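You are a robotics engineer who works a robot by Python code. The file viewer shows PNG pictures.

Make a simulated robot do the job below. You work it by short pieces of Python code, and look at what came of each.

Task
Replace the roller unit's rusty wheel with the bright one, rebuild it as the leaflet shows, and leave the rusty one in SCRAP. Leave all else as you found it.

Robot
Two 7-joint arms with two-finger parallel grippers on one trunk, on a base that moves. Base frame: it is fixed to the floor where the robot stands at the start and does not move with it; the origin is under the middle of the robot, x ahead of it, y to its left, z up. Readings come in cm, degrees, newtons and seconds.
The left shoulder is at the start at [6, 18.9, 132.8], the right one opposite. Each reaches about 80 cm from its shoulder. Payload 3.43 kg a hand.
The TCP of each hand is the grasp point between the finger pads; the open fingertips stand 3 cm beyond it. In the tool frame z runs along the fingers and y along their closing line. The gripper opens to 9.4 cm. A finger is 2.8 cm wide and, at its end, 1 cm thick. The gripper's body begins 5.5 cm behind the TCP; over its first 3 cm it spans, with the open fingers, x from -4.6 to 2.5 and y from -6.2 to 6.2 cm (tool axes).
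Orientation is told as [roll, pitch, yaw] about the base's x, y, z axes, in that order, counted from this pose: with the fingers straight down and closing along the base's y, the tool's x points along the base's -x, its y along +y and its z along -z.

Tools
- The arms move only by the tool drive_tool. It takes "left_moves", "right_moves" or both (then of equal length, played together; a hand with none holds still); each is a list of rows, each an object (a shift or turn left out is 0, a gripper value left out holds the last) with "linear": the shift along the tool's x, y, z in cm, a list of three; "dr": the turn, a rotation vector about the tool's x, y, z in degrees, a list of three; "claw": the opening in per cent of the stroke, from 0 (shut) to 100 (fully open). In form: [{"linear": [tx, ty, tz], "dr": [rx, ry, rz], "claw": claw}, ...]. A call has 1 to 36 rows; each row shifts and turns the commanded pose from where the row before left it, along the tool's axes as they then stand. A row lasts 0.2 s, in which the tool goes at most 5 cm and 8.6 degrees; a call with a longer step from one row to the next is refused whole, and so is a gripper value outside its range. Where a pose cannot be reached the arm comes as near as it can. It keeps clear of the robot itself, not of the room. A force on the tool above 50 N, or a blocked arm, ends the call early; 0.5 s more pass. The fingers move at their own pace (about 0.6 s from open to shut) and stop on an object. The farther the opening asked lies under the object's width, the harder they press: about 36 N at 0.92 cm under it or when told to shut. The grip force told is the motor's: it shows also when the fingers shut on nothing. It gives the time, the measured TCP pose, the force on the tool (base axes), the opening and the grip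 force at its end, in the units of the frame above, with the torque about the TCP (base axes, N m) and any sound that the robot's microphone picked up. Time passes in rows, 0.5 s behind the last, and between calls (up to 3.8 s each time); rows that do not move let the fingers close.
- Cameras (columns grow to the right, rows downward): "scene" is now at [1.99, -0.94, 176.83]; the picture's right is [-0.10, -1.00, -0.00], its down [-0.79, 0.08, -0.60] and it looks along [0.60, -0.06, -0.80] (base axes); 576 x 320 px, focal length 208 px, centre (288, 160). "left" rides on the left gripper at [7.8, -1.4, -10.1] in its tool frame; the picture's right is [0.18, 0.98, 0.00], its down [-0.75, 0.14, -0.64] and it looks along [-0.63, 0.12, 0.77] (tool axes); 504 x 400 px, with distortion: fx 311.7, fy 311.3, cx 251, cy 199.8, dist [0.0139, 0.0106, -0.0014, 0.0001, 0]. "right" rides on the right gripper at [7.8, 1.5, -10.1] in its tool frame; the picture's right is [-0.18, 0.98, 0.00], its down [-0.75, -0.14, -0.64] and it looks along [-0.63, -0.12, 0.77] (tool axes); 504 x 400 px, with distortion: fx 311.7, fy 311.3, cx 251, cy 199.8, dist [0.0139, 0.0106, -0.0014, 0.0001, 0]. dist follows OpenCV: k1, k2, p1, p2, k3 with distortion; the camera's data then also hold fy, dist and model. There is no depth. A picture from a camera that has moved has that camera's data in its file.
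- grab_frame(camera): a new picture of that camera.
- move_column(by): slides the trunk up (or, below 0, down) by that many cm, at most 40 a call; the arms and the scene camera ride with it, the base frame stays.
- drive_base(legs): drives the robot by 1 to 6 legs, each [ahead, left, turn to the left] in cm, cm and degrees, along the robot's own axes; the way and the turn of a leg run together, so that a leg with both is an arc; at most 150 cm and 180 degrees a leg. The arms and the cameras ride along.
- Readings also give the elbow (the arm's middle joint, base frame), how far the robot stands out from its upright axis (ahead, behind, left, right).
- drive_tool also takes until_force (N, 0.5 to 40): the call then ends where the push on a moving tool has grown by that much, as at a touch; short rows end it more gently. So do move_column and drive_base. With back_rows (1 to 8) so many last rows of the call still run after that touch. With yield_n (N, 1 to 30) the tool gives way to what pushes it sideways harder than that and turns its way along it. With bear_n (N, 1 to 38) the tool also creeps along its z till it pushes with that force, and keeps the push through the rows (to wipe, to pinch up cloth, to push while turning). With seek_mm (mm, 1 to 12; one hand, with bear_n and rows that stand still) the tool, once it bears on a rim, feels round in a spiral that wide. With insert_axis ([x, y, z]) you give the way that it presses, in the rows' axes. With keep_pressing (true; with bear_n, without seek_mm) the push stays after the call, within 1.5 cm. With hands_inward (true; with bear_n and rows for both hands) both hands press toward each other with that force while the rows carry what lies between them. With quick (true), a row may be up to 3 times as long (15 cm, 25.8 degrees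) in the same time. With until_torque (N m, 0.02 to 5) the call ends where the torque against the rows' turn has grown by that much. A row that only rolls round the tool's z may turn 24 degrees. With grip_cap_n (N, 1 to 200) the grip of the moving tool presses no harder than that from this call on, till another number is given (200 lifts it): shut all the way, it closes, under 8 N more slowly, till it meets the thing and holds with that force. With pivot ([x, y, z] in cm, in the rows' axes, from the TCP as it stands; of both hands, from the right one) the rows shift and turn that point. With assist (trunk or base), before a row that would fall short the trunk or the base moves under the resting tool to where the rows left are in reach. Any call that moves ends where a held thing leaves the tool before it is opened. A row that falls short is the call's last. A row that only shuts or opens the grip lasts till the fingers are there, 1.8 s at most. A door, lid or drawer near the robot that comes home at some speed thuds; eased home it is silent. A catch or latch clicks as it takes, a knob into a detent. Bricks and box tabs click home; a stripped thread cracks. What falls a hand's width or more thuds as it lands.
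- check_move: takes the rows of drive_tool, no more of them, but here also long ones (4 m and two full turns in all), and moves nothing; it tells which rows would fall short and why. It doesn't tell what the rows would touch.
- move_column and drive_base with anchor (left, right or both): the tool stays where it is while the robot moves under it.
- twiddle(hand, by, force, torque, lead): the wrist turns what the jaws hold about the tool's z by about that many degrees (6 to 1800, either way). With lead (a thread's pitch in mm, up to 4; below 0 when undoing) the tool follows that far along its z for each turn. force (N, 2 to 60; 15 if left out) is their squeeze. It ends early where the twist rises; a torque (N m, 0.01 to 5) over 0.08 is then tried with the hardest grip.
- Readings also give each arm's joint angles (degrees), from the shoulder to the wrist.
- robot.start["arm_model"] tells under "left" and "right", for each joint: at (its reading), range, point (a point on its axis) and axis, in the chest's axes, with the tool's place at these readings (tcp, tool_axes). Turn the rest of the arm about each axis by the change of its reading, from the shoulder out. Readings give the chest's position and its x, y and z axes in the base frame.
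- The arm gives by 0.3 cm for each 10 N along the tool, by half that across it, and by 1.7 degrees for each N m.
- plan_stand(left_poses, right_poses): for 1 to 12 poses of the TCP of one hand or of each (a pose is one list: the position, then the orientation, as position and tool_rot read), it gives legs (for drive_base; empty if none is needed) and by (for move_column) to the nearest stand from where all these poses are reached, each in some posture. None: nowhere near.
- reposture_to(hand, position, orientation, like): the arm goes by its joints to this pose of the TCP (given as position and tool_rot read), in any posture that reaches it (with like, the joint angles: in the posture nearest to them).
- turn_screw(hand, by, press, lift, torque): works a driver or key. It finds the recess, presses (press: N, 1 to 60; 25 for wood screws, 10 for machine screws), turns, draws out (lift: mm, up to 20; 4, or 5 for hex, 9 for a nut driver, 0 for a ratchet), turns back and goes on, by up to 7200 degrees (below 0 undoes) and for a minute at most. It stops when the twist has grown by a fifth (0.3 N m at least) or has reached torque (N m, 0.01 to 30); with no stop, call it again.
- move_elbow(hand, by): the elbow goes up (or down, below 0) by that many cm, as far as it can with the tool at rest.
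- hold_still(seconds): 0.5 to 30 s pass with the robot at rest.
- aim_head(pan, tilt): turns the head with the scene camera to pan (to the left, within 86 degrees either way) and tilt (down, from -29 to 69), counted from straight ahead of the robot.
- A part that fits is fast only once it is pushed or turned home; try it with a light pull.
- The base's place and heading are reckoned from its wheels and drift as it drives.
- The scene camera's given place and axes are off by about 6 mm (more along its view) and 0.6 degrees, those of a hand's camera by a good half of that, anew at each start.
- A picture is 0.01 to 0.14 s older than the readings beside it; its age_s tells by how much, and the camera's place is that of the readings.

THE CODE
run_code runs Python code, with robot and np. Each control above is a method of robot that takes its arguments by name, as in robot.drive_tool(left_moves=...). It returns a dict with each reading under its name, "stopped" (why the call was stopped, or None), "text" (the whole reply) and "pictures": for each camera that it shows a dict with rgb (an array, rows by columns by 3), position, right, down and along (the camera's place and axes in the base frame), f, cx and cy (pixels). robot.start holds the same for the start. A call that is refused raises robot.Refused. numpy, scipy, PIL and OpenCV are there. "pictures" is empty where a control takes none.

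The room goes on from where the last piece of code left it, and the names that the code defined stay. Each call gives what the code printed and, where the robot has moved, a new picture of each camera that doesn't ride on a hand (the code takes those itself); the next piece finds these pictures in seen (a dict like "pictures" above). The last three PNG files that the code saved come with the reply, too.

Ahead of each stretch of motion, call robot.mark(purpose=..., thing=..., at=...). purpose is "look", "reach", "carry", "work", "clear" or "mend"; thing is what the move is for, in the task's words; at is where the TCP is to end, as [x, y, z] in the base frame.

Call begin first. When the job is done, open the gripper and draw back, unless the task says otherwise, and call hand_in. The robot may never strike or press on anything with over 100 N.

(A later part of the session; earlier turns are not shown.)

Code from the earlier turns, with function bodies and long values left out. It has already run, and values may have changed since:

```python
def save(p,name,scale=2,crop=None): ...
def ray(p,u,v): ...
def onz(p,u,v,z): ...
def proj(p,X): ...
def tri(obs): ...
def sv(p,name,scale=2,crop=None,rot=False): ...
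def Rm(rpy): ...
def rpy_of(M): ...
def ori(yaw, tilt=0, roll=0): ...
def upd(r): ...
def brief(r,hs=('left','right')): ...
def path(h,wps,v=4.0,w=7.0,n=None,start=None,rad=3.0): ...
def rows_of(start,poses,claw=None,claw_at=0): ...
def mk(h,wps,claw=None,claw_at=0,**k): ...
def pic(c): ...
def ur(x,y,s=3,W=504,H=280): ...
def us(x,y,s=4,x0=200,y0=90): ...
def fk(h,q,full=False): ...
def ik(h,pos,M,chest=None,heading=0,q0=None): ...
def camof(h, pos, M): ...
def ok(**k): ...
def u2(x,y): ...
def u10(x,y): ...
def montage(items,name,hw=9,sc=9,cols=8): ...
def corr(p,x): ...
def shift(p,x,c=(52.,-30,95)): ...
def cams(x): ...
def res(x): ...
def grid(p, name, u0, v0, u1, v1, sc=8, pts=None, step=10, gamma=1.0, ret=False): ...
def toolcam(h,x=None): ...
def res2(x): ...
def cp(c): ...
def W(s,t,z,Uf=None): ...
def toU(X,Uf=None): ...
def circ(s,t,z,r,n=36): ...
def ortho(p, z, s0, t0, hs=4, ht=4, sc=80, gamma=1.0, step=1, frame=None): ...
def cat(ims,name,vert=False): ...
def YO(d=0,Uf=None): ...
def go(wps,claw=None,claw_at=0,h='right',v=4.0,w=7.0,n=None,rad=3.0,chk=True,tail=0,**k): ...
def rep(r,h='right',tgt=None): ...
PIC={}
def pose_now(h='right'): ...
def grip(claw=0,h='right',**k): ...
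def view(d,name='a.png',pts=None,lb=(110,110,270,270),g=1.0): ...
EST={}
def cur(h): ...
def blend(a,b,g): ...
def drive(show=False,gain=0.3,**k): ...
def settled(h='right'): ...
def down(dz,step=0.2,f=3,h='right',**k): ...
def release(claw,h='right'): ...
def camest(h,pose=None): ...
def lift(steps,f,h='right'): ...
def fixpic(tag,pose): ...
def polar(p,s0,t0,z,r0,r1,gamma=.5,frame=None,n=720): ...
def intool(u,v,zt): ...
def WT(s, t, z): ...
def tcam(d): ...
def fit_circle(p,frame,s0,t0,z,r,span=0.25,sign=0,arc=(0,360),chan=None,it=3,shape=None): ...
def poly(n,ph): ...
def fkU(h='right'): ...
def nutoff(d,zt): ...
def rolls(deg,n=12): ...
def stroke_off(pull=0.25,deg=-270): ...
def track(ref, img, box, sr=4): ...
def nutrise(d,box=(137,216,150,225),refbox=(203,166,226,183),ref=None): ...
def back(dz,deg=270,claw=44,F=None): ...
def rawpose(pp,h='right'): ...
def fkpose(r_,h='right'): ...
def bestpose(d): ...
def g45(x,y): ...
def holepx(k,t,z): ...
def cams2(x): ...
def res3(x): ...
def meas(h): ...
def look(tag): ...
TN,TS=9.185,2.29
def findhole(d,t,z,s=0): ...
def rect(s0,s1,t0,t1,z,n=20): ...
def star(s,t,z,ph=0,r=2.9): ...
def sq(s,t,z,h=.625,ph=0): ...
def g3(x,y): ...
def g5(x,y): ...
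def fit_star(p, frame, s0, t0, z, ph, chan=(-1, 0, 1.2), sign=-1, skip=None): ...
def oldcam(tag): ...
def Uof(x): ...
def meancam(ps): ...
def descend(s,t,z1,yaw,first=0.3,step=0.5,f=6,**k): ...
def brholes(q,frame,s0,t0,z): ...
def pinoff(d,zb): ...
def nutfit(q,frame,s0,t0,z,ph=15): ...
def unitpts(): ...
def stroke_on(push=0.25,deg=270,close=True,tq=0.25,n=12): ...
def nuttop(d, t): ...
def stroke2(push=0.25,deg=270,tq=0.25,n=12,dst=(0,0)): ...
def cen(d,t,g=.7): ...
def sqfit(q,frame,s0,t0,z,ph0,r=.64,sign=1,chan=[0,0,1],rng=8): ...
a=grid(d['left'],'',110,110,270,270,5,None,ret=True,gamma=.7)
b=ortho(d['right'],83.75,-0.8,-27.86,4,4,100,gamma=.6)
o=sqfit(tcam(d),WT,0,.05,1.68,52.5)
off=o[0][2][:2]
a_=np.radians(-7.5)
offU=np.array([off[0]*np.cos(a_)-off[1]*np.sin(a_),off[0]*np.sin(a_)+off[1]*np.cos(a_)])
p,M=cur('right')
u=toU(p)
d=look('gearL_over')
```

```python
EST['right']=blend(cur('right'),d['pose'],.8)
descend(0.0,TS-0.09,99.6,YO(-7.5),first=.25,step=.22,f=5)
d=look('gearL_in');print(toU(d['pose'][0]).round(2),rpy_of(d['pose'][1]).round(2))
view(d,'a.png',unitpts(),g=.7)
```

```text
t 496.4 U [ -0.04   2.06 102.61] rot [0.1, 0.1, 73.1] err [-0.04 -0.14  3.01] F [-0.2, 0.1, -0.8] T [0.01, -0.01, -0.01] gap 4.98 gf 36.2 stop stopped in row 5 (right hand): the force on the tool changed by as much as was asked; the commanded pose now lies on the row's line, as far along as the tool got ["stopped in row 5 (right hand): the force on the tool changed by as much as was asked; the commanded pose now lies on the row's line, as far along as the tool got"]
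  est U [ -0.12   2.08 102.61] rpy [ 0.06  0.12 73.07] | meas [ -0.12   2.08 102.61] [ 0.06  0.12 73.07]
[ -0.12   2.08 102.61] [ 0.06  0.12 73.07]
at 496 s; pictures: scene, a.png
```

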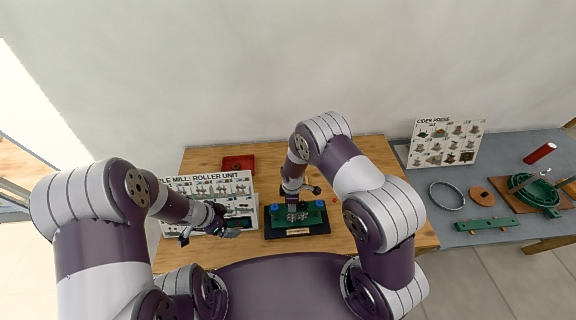

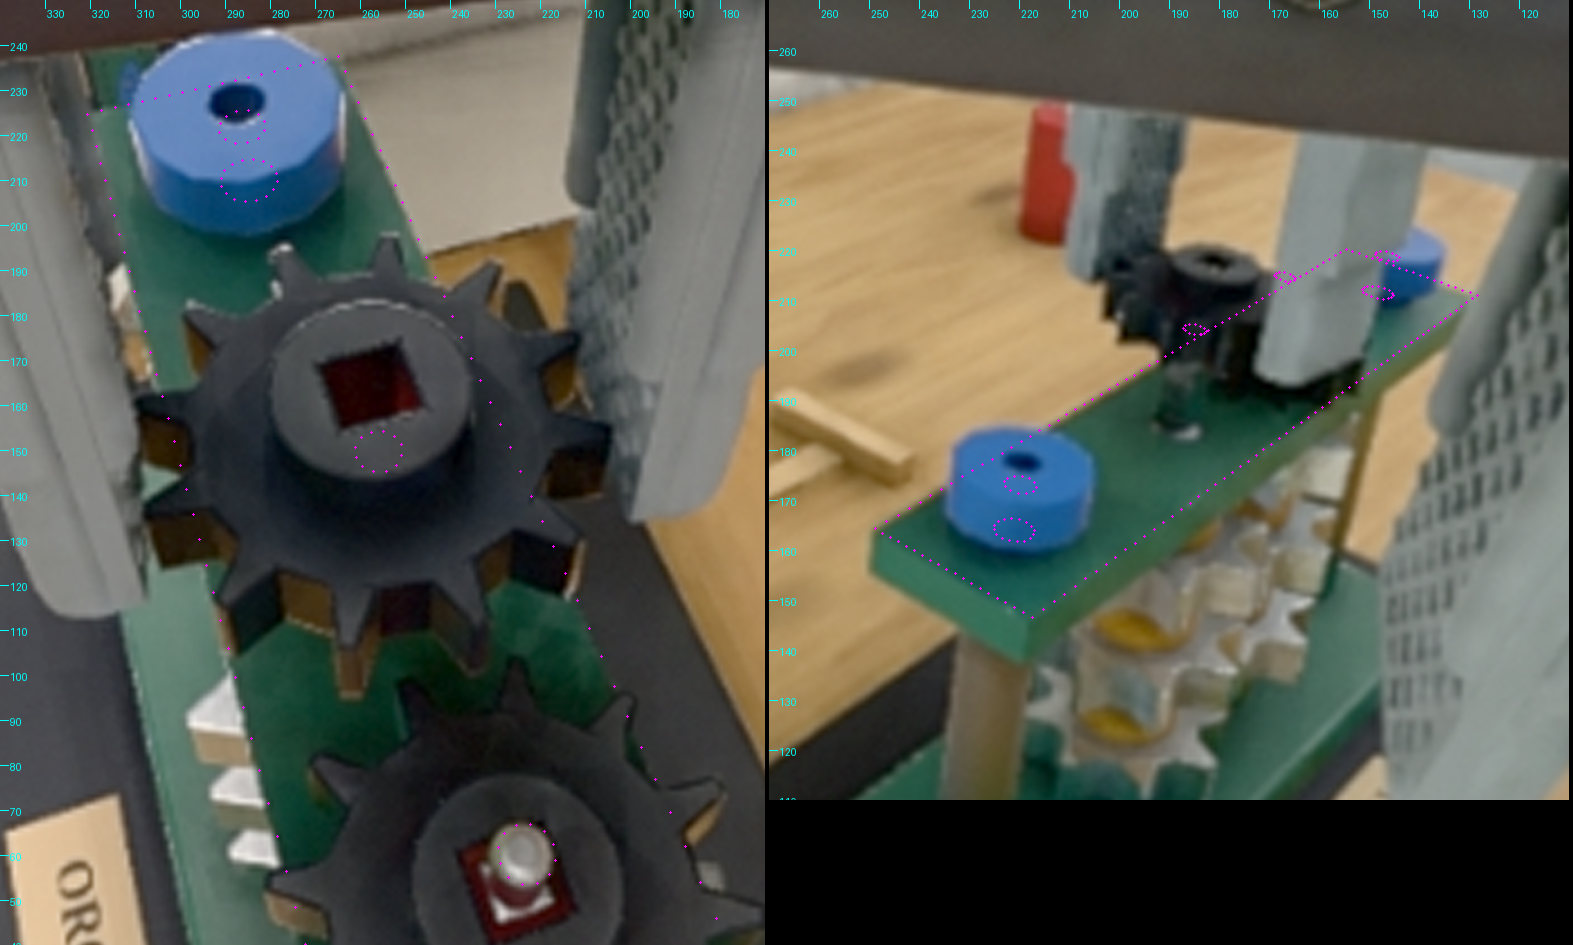

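```python
d=look('gearL_in');q=d['right'];print(toU(d['pose'][0]).round(2),toU(np.array(d['r']['right_position'])).round(2),toU(pose_now('right')[0]).round(2))
print('pinR',fit_circle(q,W,0,-TS,99.25,.28,span=.15,sign=-1,chan=[0,1,1],it=4))
print('hubR',fit_circle(q,W,0,-TS,98.25,1.05,span=.2,it=4))
print('nutL',fit_circle(q,W,0,TN,98.37,.42,span=.3,sign=1,chan=[0,0,1],it=4))
p,M=d['pose'];h=toU(p+M@WT(-0.01,0.078,1.68));hb=toU(p+M@WT(-0.01,0.078,3.3));print('hole top',h.round(2),'bottom',hb.round(2))
cat([ortho(q,99.25,0,-TS,1.5,1.5,200,gamma=.7,step=.5),ortho(q,98.37,0,TN,2,2,150,gamma=.7,step=.5),grid(d['left'],'',160,175,210,230,12,None,ret=True,gamma=.5)],'a.png')
for k in ['gearR_over','gearR_in','gearR_rel2']:
    qq=PIC[k]['right'];print(k,toU(PIC[k]['pose'][0]).round(2),fit_circle(qq,W,0,TS,99.25,.28,span=.15,sign=-1,chan=[1,1,1],it=4),fit_circle(qq,W,0,-TS,99.25,.28,span=.15,sign=-1,chan=[0,1,1],it=4))
```

```text
[ -0.12   2.08 102.61] [ -0.04   2.06 102.61] [ -0.25   2.16 102.65]
pinR (array([-0.042, -2.262,  0.274]), np.float64(0.006))
hubR (array([-0.022, -2.256,  1.051]), np.float64(0.005))
nutL (array([-0.04 ,  9.158,  0.415]), np.float64(0.014))
hole top [ -0.12   2.16 100.92] bottom [-0.12  2.16 99.3 ]
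gearR_over [ -0.07  -2.5  103.18] (array([0.019, 2.28 , 0.258]), np.float64(0.016)) (array([-0.097, -2.278,  0.29 ]), np.float64(0.019))
gearR_in [ 0.04 -2.32 99.95] (array([0.005, 2.178, 0.189]), np.float64(0.01)) (array([-0.041, -2.286,  0.266]), np.float64(0.018))
gearR_rel2 [-0.1  -2.42 99.86] (array([-0.105,  2.329,  0.337]), np.float64(0.01)) (array([-0.102, -2.305,  0.268]), np.float64(0.012))
at 496 s; pictures: a.png
```

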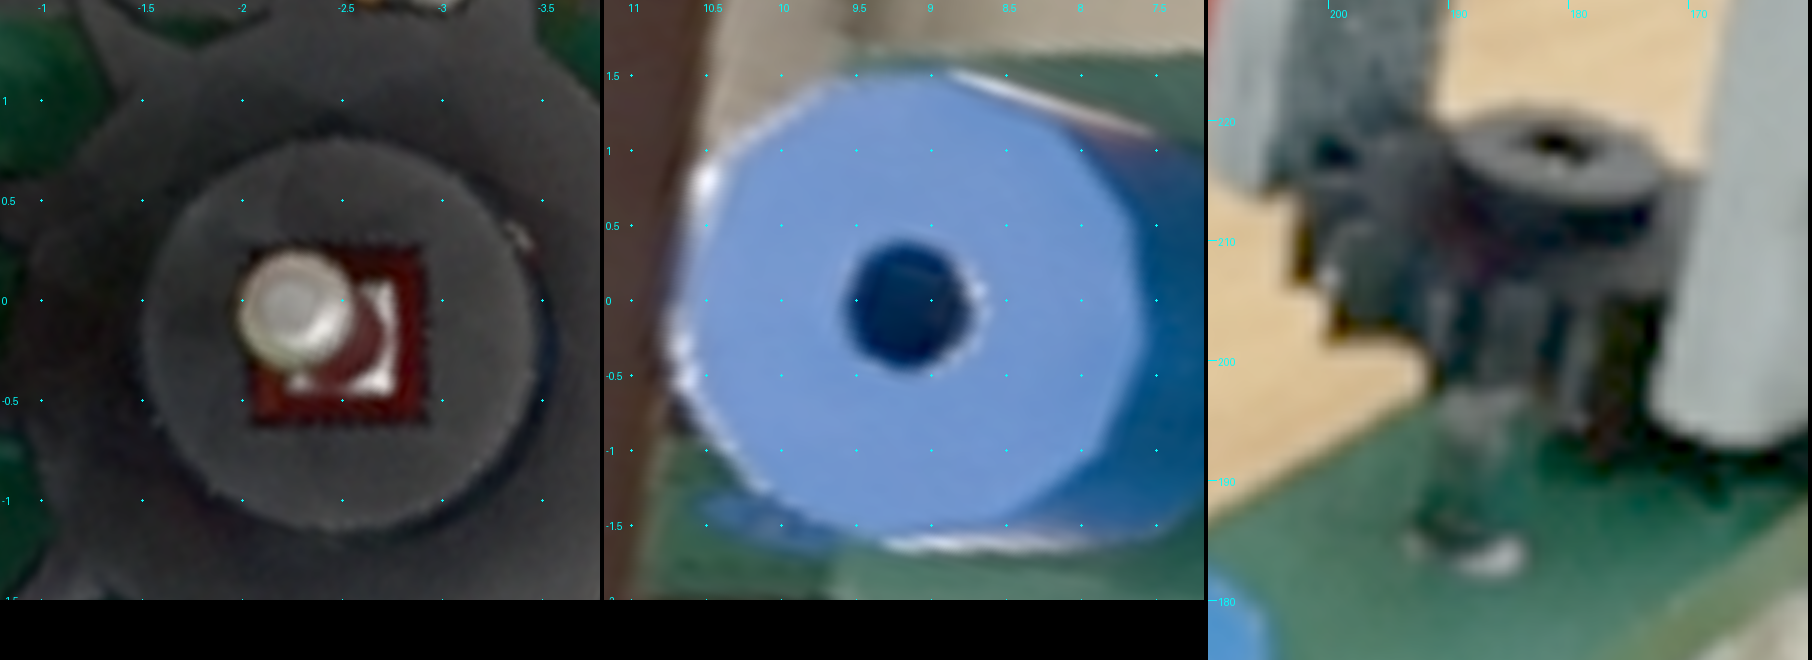

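```python
p,M=cur('right');u=toU(p)
poses=[(W(u[0]+0.07,u[1]+0.12,u[2]+0.04),YO(-7.5))]*2+[(W(u[0]+0.07,u[1]+0.12,z),YO(-7.5)) for z in (102.45,102.25,102.05,101.85)]
r=drive(right_moves=rows_of((p,M),poses),until_force=5);rep(r);settled()
d=look('gearL_in2');q=d['right'];print(toU(d['pose'][0]).round(2))
print('pinR',fit_circle(q,W,0,-TS,99.25,.28,span=.15,sign=-1,chan=[0,1,1],it=4))
print('hubR',fit_circle(q,W,0,-TS,98.25,1.05,span=.2,it=4))
print('nutL',fit_circle(q,W,0,TN,98.37,.42,span=.3,sign=1,chan=[0,0,1],it=4))
p,M=d['pose'];print('hole',toU(p+M@WT(-0.01,0.078,3.3)).round(2))
view(d,'a.png',unitpts(),g=.7)
```

```text
t 498.0 U [  0.2    2.12 101.93] rot [0.2, 0.2, 73.7] err None F [0.8, -0.6, -1.1] T [-0.03, -0.02, -0.02] gap 4.98 gf 36.1 stop None []
  est U [  0.     2.2  101.87] rpy [ 0.05  0.05 73.42] | meas [  0.12   2.21 101.91] [ 0.15  0.17 73.65]
[  0.12   2.21 101.91]
pinR (array([ 0.016, -2.247,  0.279]), np.float64(0.005))
hubR (array([ 0.032, -2.23 ,  1.048]), np.float64(0.005))
nutL (array([0.016, 9.187, 0.417]), np.float64(0.01))
hole [ 0.11  2.28 98.61]
at 498 s; pictures: scene, a.png
```

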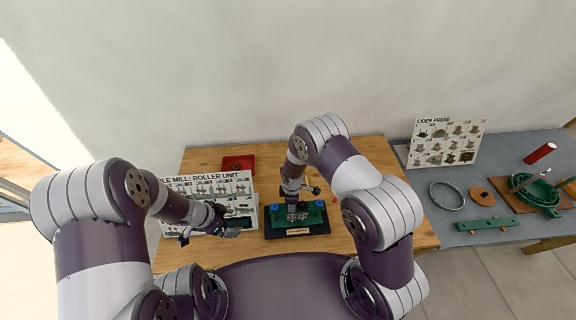

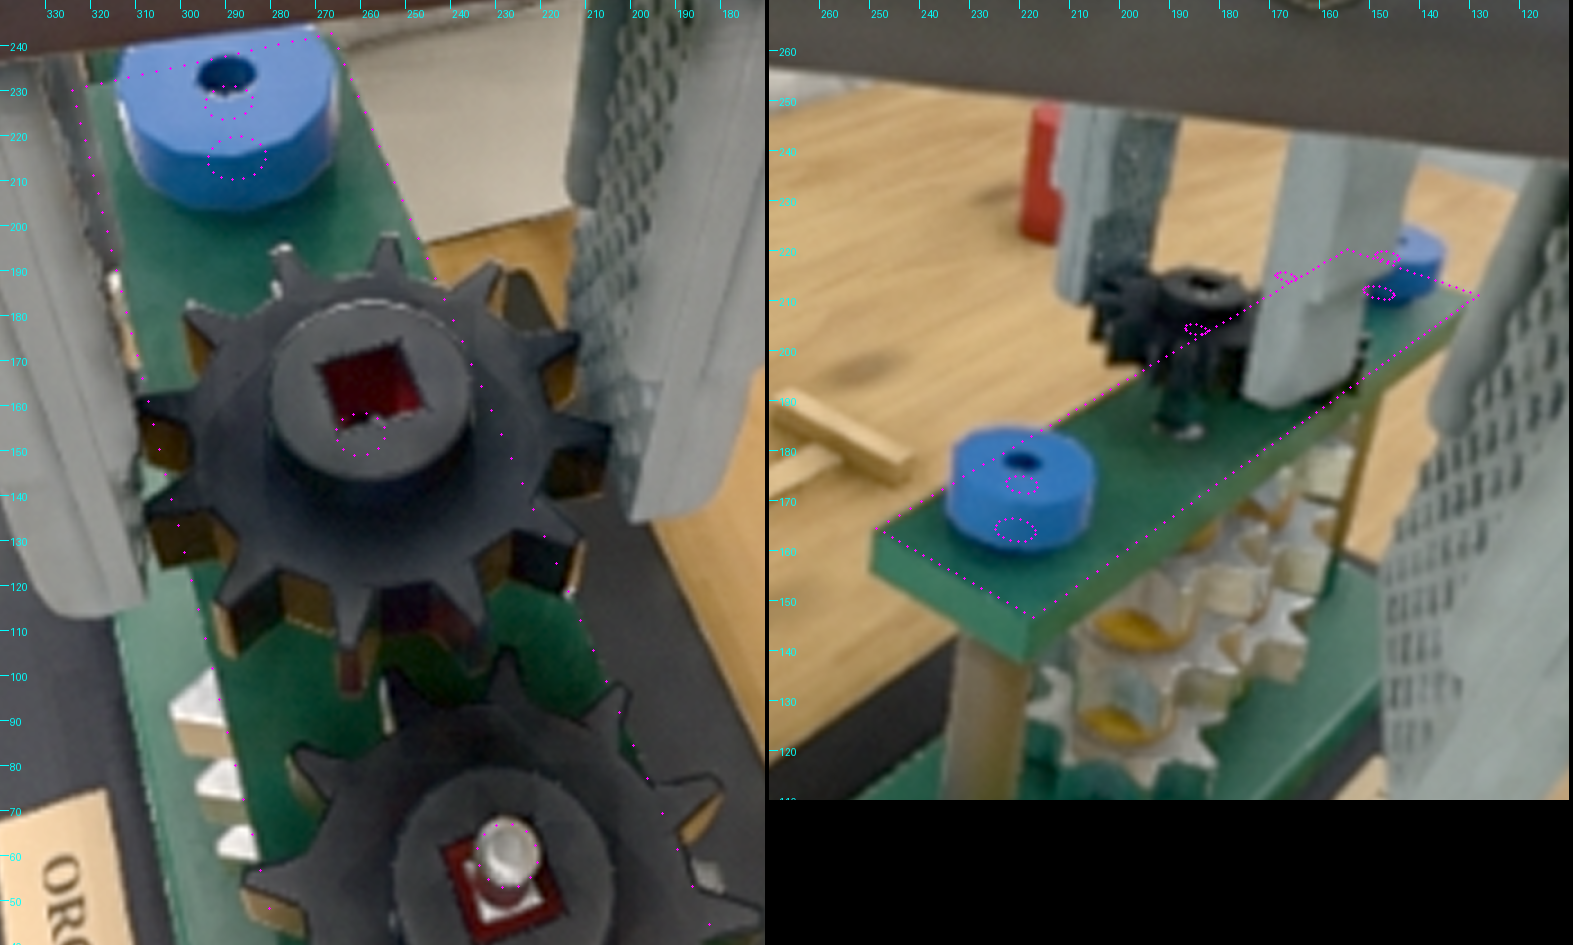

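```python
p,M=cur('right');u=toU(p)
descend(u[0]-0.04,u[1]+0.02,99.6,YO(-7.6),first=.15,step=.18,f=6)
d=look('gearL_in3');q=d['right'];print(toU(d['pose'][0]).round(2))
view(d,'a.png',unitpts(),g=.7)
```

```text
t 501.2 U [ 0.04  2.3  99.98] rot [0.1, 0.1, 73.7] err [0.08 0.08 0.38] F [0.5, 1.6, -0.3] T [0.01, -0.01, 0.03] gap 4.98 gf 36.2 stop stopped in row 13 (right hand): the force on the tool changed by as much as was asked; the commanded pose now lies on the row's line, as far along as the tool got ["stopped in row 13 (right hand): the force on the tool changed by as much as was asked; the commanded pose now lies on the row's line, as far along as the tool got"]
  est U [ 0.01  2.31 99.94] rpy [ 0.07  0.12 73.65] | meas [ 0.01  2.31 99.94] [ 0.07  0.12 73.65]
[ 0.01  2.31 99.94]
at 501 s; pictures: scene, a.png
```

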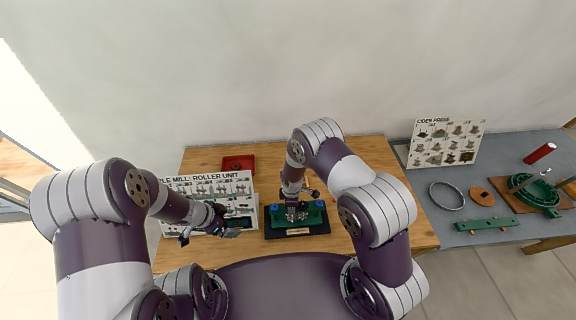

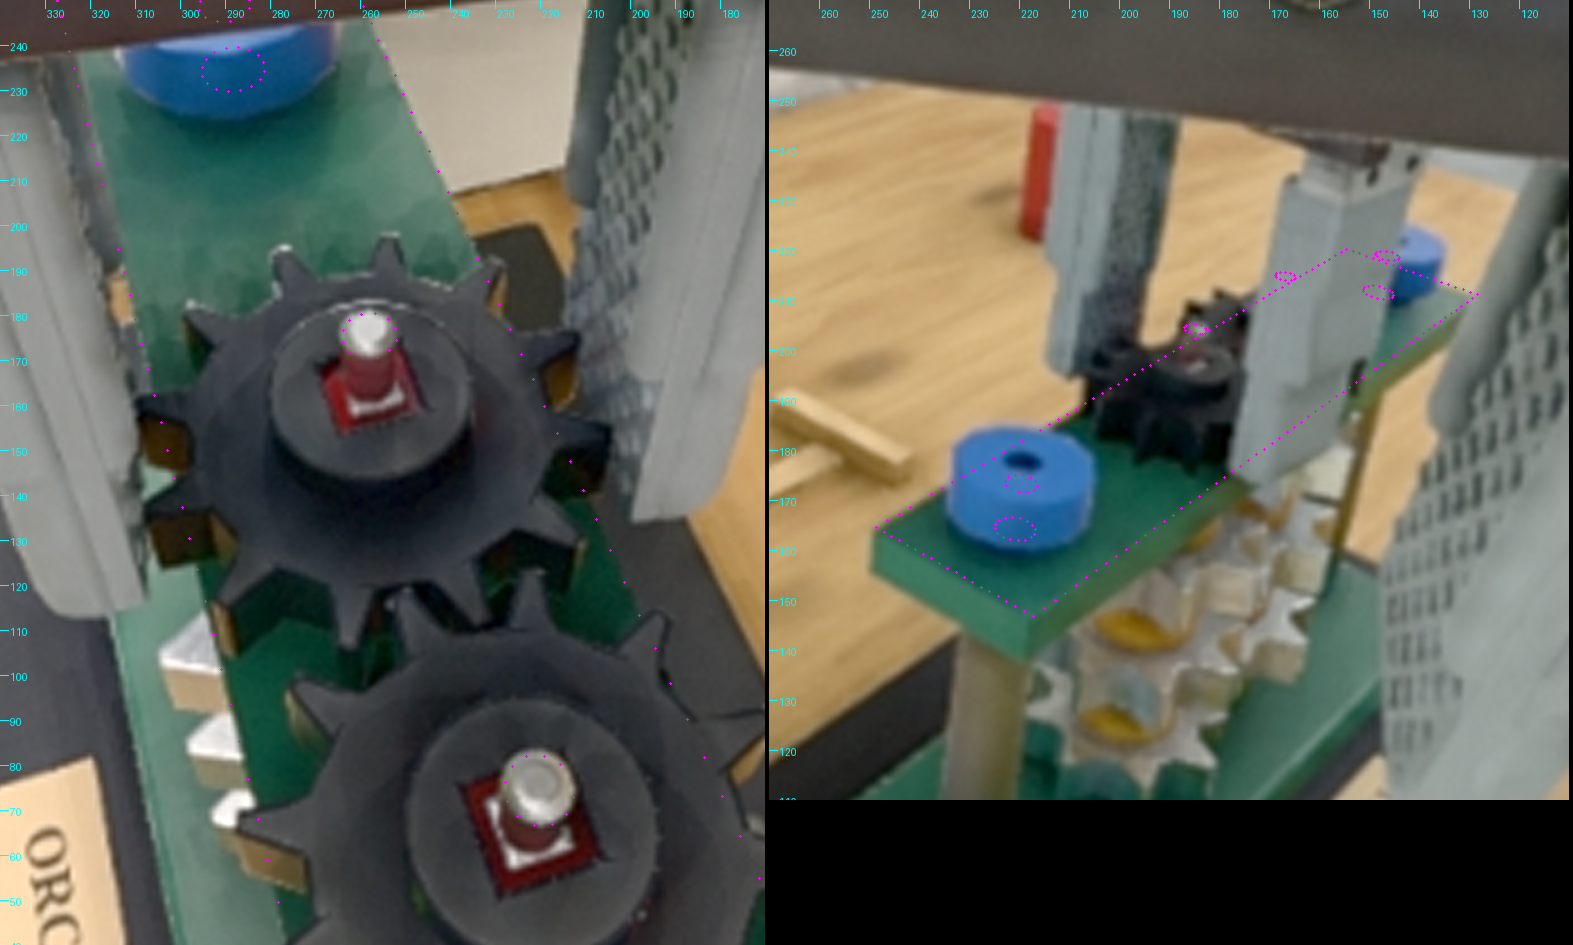

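```python
robot.mark(purpose='clear',thing='left black gear',at=W(0,TS,104).tolist())
release(70)
d=look('gearL_rel2')
robot.mark(purpose='reach',thing='right red cap',at=W(8.02,-20.15,85.35).tolist())
p,M=cur('right');u=toU(p)
go([(W(u[0],u[1],104.6),YO(-7.5)),(W(6.5,-15.5,103.6),YO(-2)),(W(8.02,-20.15,96),YO(0)),(W(8.02,-20.15,88.0),YO(0))],claw=42,claw_at=3,v=4.0,rad=2.5)
d=look('capR_pick');print(toU(d['pose'][0]).round(2),rpy_of(d['pose'][1]).round(2))
a=grid(d['left'],'',110,110,270,270,5,None,ret=True,gamma=.7);b=ortho(d['right'],83.65,8.02,-20.2,2.5,2.5,160,gamma=.8,step=.5);cat([a,b],'a.png')
cat([grid(PIC[k]['right'],'',200,90,320,220,5,None,ret=True) for k in ['capR_pick','capL_grip','capL_up']],'b.png')
for k in ['capR_pre','capR_grip','capR_up','capR_set','capL_pre','capL_grip','capL_up','capL_set']: print(k,toU(PIC[k]['pose'][0]).round(2),PIC[k]['r']['right_finger_gap'])
```

```text
t 501.6 U [ 0.12  2.15 99.95] rot [0.2, 0.2, 73.7] err None F [0.7, -0.3, 0.0] T [0.0, 0.0, -0.02] gap 6.55 gf 0.1 stop None []
t 504.6 U [  8.06 -20.29  88.03] rot [-0.2, -0.2, 80.3] err [ 0.04 -0.14  0.03] F [1.2, 0.4, -0.2] T [-0.02, -0.02, 0.02] gap 3.95 gf 0.0 stop None []
[  7.99 -20.23  87.96] [-0.2  -0.23 80.29]
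capR_pre [ -0.18  -2.31 104.44] 3.86
capR_grip [ -0.26  -2.08 101.7 ] 1.9
capR_up [ -0.28  -2.1  104.17] 1.9
capR_set [  7.89 -19.91  85.37] 1.9
capL_pre [ -0.32   2.58 103.56] 4.02
capL_grip [ -0.29   2.54 101.71] 1.9
capL_up [ -0.29   2.5  104.43] 1.9
capL_set [  7.95 -24.78  85.26] 1.9
at 505 s; pictures: scene, a.png, b.png
```

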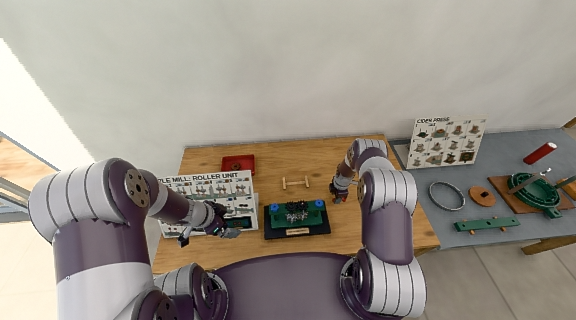

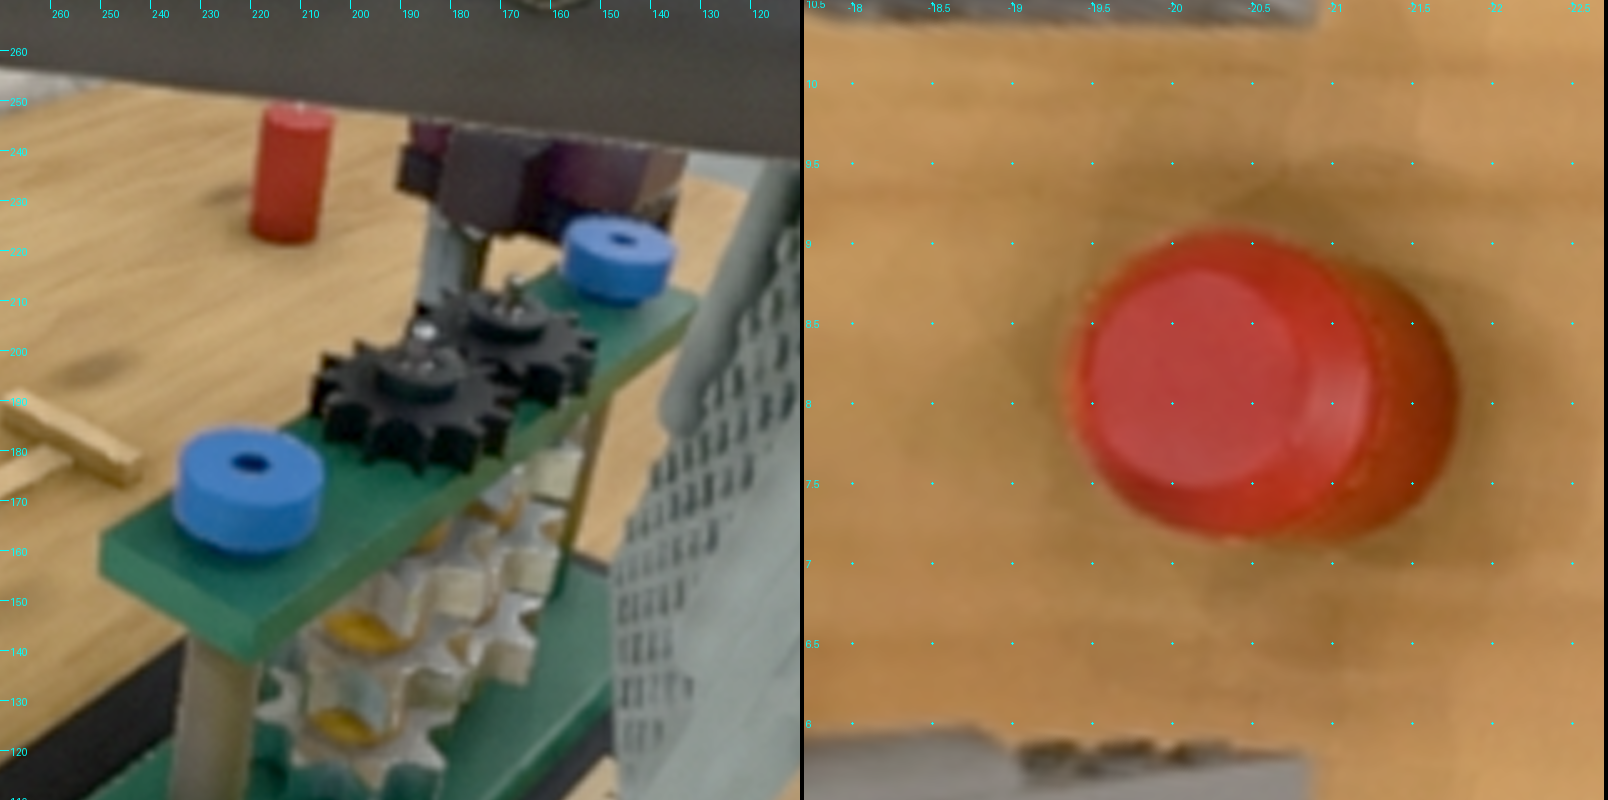

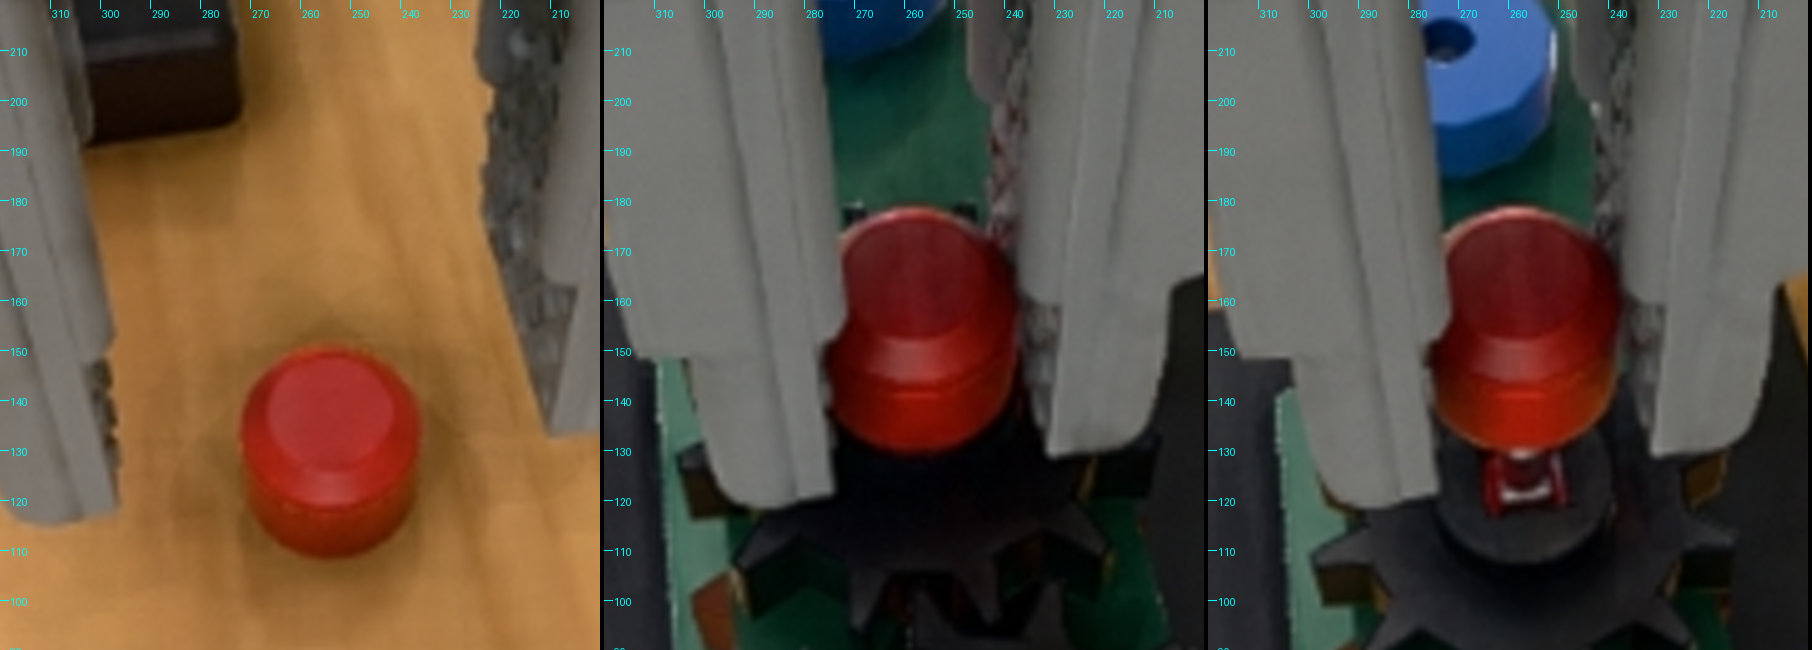

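```python
q=d['right']
for z in (83.5,83.6,83.7): print(z,fit_circle(q,W,8.14,-20.15,z,.68,span=.15,sign=-1,chan=[0,0,1],it=4))
print('bottom',fit_circle(q,W,8.14,-20.1,82.1,.98,span=.2,sign=1,chan=[-.3,1,0],arc=(200,340),it=4))
for k in ['capL_grip','capL_up','capR_grip','capR_up','capR_set','capL_set']:
    tq=tcam(PIC[k]);print(k,fit_circle(tq,WT,0,0.1,1.84,.68,span=.13,sign=0,chan=[1,-1,-1],it=4),fit_circle(tq,WT,0,0.1,3.35,.97,span=.2,sign=-1,chan=[1,-1,0],arc=(215,325),it=4))
print(fit_circle(PIC['capR_rel']['right'],W,7.9,-19.9,83.6,.68,span=.15,sign=-1,chan=[0,0,1],it=4))
```

```text
83.5 (array([  8.161, -20.072,   0.669]), np.float64(0.007))
83.6 (array([  8.15 , -20.127,   0.665]), np.float64(0.009))
83.7 (array([  8.14 , -20.18 ,   0.661]), np.float64(0.009))
bottom (array([  8.153, -20.143,   0.99 ]), np.float64(0.007))
capL_grip (array([0.008, 0.206, 0.717]), np.float64(0.008)) (array([-0.007,  0.175,  1.042]), np.float64(0.012))
capL_up (array([0.016, 0.2  , 0.72 ]), np.float64(0.007)) (array([-0.007,  0.146,  1.002]), np.float64(0.011))
capR_grip (array([0.009, 0.251, 0.713]), np.float64(0.016)) (array([-0.005,  0.22 ,  1.032]), np.float64(0.011))
capR_up (array([-0.001,  0.27 ,  0.714]), np.float64(0.013)) (array([-0.01 ,  0.21 ,  1.016]), np.float64(0.011))
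capR_set (array([0.004, 0.26 , 0.717]), np.float64(0.015)) (array([-0.016,  0.228,  1.014]), np.float64(0.014))
capL_set (array([0.008, 0.205, 0.722]), np.float64(0.009)) (array([-0.023,  0.179,  1.02 ]), np.float64(0.012))
(array([  7.756, -19.812,   0.669]), np.float64(0.008))
at 505 s; pictures: none, as the robot has not moved
```

```python
EST['right']=blend(cur('right'),d['pose'],.8)
descend(8.12,-20.16,85.4,YO(0),first=.6,step=.5,f=6)
grip(0)
d=look('capR_g2');print(toU(d['pose'][0]).round(2),rpy_of(d['pose'][1]).round(2))
def capoff(d,dep):
    tq=tcam(d);a=fit_circle(tq,WT,0,0.0,dep,.68,span=.2,sign=0,chan=[1,-1,-1],it=4);b=fit_circle(tq,WT,0,0.0,dep+1.52,.98,span=.25,sign=-1,chan=[1,-1,0],arc=(215,325),it=4);return a,b
dep=d['pose'][0][2]-83.62;print(dep,capoff(d,dep))
cat([grid(PIC[k]['right'],'',200,90,320,220,5,None,ret=True) for k in ['capR_g2','capL_grip']],'b.png')
assert 1.8<d['r']['right_finger_gap']<2.0
robot.mark(purpose='carry',thing='right red cap',at=W(0,-TS,101.62).tolist())
p,M=cur('right');u=toU(p)
go([(W(u[0],u[1],97),YO(0)),(W(5.5,-14.5,104.8),YO(0)),(W(0.03,-TS-0.1,104.8),YO(0)),(W(0.03,-TS-0.08,103.5),YO(0))],v=4.0,rad=2.0)
d=look('capR_over');print(toU(d['pose'][0]).round(2),rpy_of(d['pose'][1]).round(2));print(capoff(d,dep))
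view(d,'a.png',unitpts(),g=.7)
```

```text
t 506.2 U [  7.99 -20.25  85.39] rot [-0.2, -0.2, 80.7] err [-0.13 -0.09 -0.01] F [0.1, 1.0, 0.1] T [0.0, -0.01, 0.0] gap 3.95 gf 0.1 stop None []
  est U [  8.07 -20.18  85.39] rpy [-0.05 -0.07 80.8 ] | meas [  7.96 -20.24  85.36] [-0.18 -0.23 80.73]
t 506.7 U [  7.97 -20.27  85.4 ] rot [-0.2, -0.2, 80.7] err None F [1.1, -1.3, -0.6] T [0.01, 0.04, 0.03] gap 1.9 gf 35.9 stop None []
[  7.94 -20.28  85.37] [-0.15 -0.23 80.72]
1.7518433147185846 ((array([-0.014,  0.114,  0.715]), np.float64(0.014)), (array([-0.025,  0.151,  1.055]), np.float64(0.012)))
t 509.5 U [  0.12  -2.31 103.43] rot [0.0, 0.1, 81.0] err [ 0.09  0.06 -0.07] F [-0.9, -0.4, -0.5] T [0.04, 0.0, 0.03] gap 1.9 gf 36.7 stop None []
[  0.17  -2.29 103.44] [ 0.03  0.12 81.09]
((array([-0.007,  0.113,  0.698]), np.float64(0.009)), (array([-0.021,  0.051,  0.997]), np.float64(0.009)))
at 510 s; pictures: scene, b.png, a.png
```

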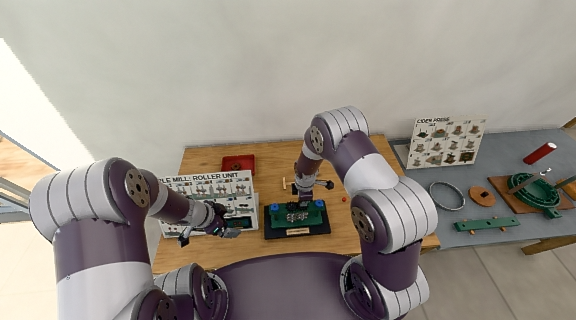

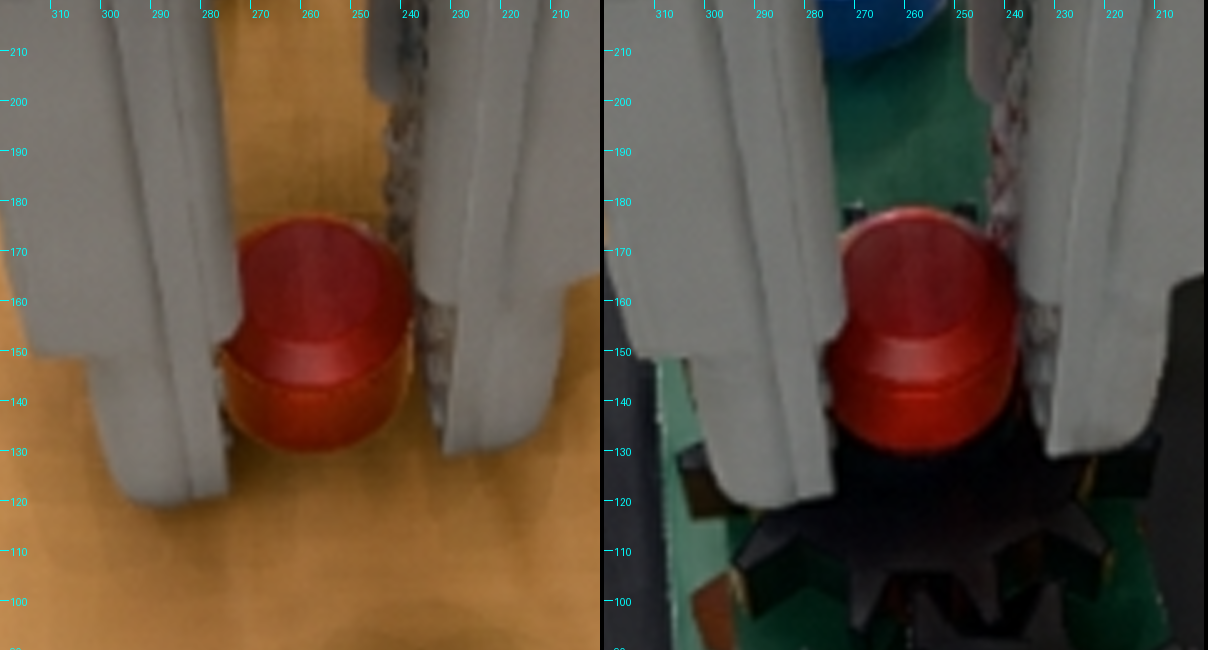

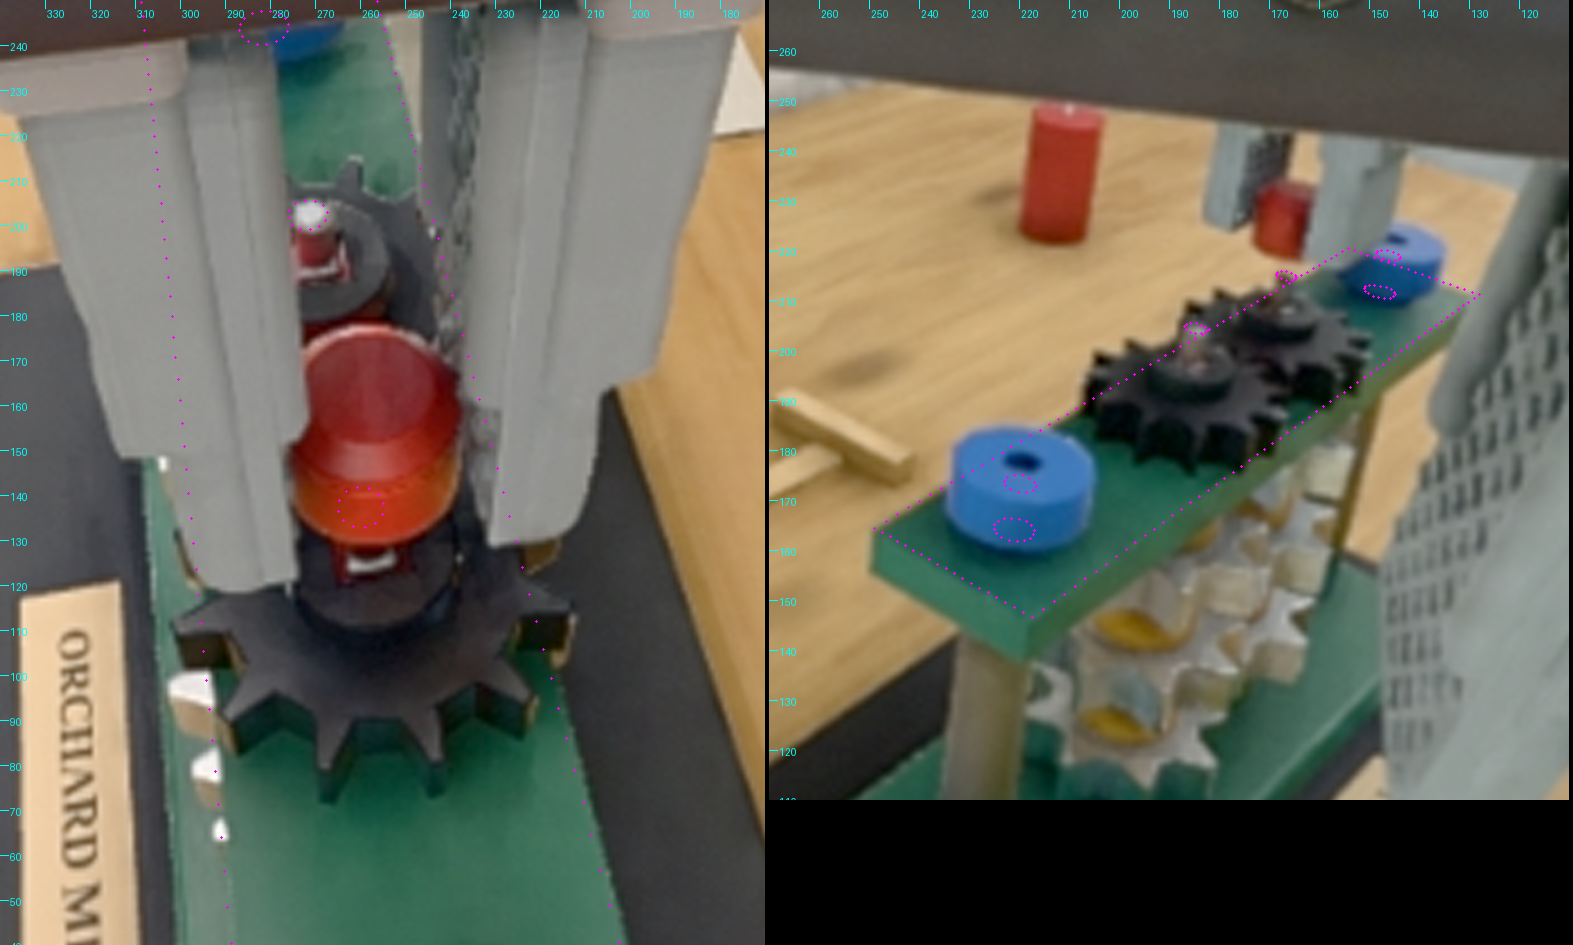

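```python
q=d['right'];print('pinL',fit_circle(q,W,0,TS,99.25,.28,span=.15,sign=-1,chan=[0,1,1],it=4),'hubR',fit_circle(q,W,0,-TS,98.25,1.05,span=.2,it=4,arc=(190,350)))
EST['right']=d['pose']
descend(0.06,-TS-0.05,101.6,YO(0),first=.25,step=.15,f=4)
d=look('capR_on');q=d['right'];print(toU(d['pose'][0]).round(2),rpy_of(d['pose'][1]).round(2));print(capoff(d,dep))
print('pinL',fit_circle(q,W,0,TS,99.25,.28,span=.15,sign=-1,chan=[0,1,1],it=4))
view(d,'a.png',unitpts(),g=.7)
```

```text
pinL (array([0.026, 2.351, 0.207]), np.float64(0.012)) hubR (array([ 0.046, -2.157,  1.144]), np.float64(0.013))
t 512.1 U [ -0.17  -2.29 101.86] rot [0.0, 0.1, 80.6] err [-0.23  0.05  0.26] F [2.4, 0.6, 2.0] T [0.0, -0.09, 0.01] gap 1.9 gf 36.2 stop None []
  est U [  0.02  -2.35 101.67] rpy [ 0.    0.02 80.76] | meas [ -0.08  -2.36 101.84] [ 0.    0.08 80.62]
[ -0.08  -2.36 101.84] [ 0.    0.08 80.62]
((array([-0.007,  0.111,  0.703]), np.float64(0.011)), (array([-0.026,  0.065,  1.012]), np.float64(0.01)))
pinL (array([-0.052,  2.309,  0.279]), np.float64(0.008))
at 512 s; pictures: scene, a.png
```

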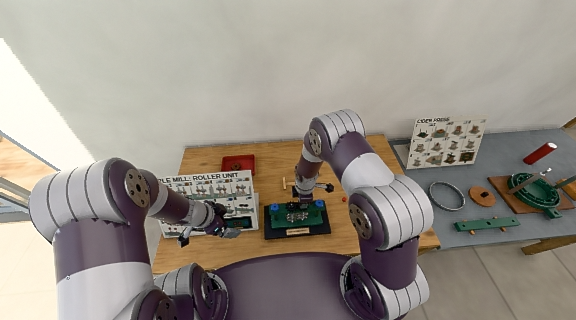

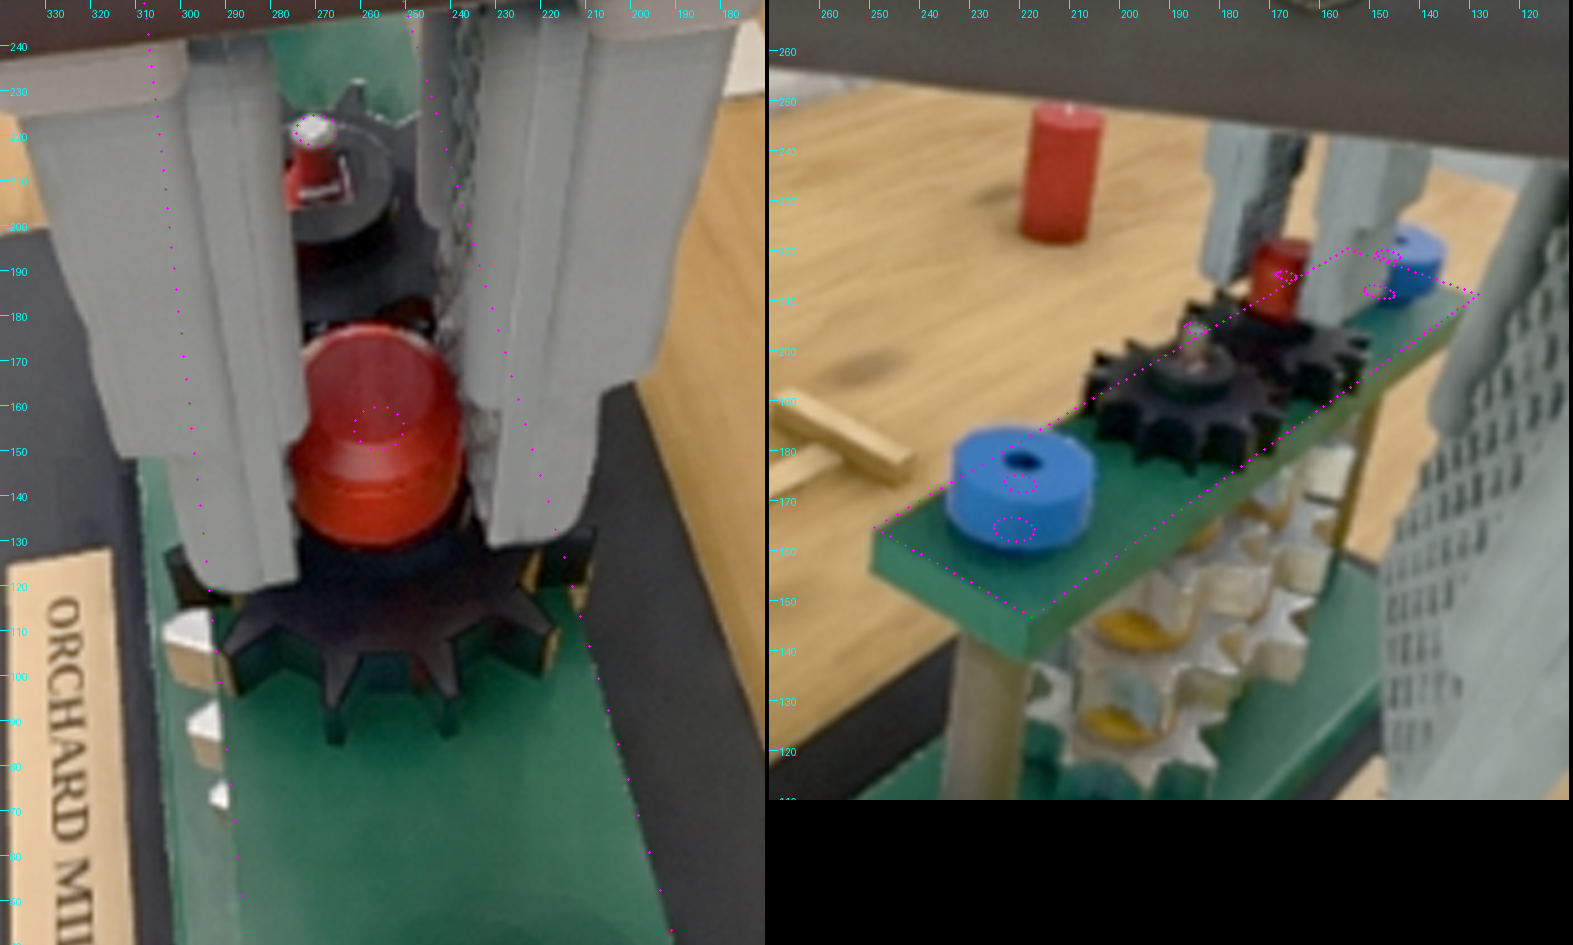

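```python
robot.mark(purpose='work',thing='right red cap',at=W(0,-TS,101.6).tolist())
r=down(1.2,step=.12,f=24);print([l for l in r['text'].split('\n') if 'heard' in l or 'sound' in l])
d=look('capR_home');q=d['right'];print(toU(d['pose'][0]).round(2),rpy_of(d['pose'][1]).round(2));print(capoff(d,dep))
cat([grid(PIC[k]['right'],'',200,70,320,240,5,None,ret=True,gamma=.6) for k in ['capR_on','capR_home','capR_grip']],'b.png')
```

```text
t 514.6 U [ -0.09  -2.43 101.62] rot [-0.3, 0.0, 80.6] err None F [1.6, 1.3, -1.8] T [0.05, -0.05, -0.01] gap 1.9 gf 36.2 stop stopped in row 10 (right hand): the force on the tool changed by as much as was asked; the commanded pose now lies on the row's line, as far along as the tool got ['heard: snap', "stopped in row 10 (right hand): the force on the tool changed by as much as was asked; the commanded pose now lies on the row's line, as far along as the tool got"]
  est U [ -0.    -2.39 101.55] rpy [-0.3   0.02 80.65] | meas [ -0.    -2.39 101.55] [-0.3   0.02 80.65]
['heard: snap']
[ -0.    -2.39 101.55] [-0.3   0.02 80.65]
((array([0.022, 0.159, 0.722]), np.float64(0.016)), (array([-0.019,  0.149,  1.046]), np.float64(0.011)))
at 515 s; pictures: scene, b.png
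```

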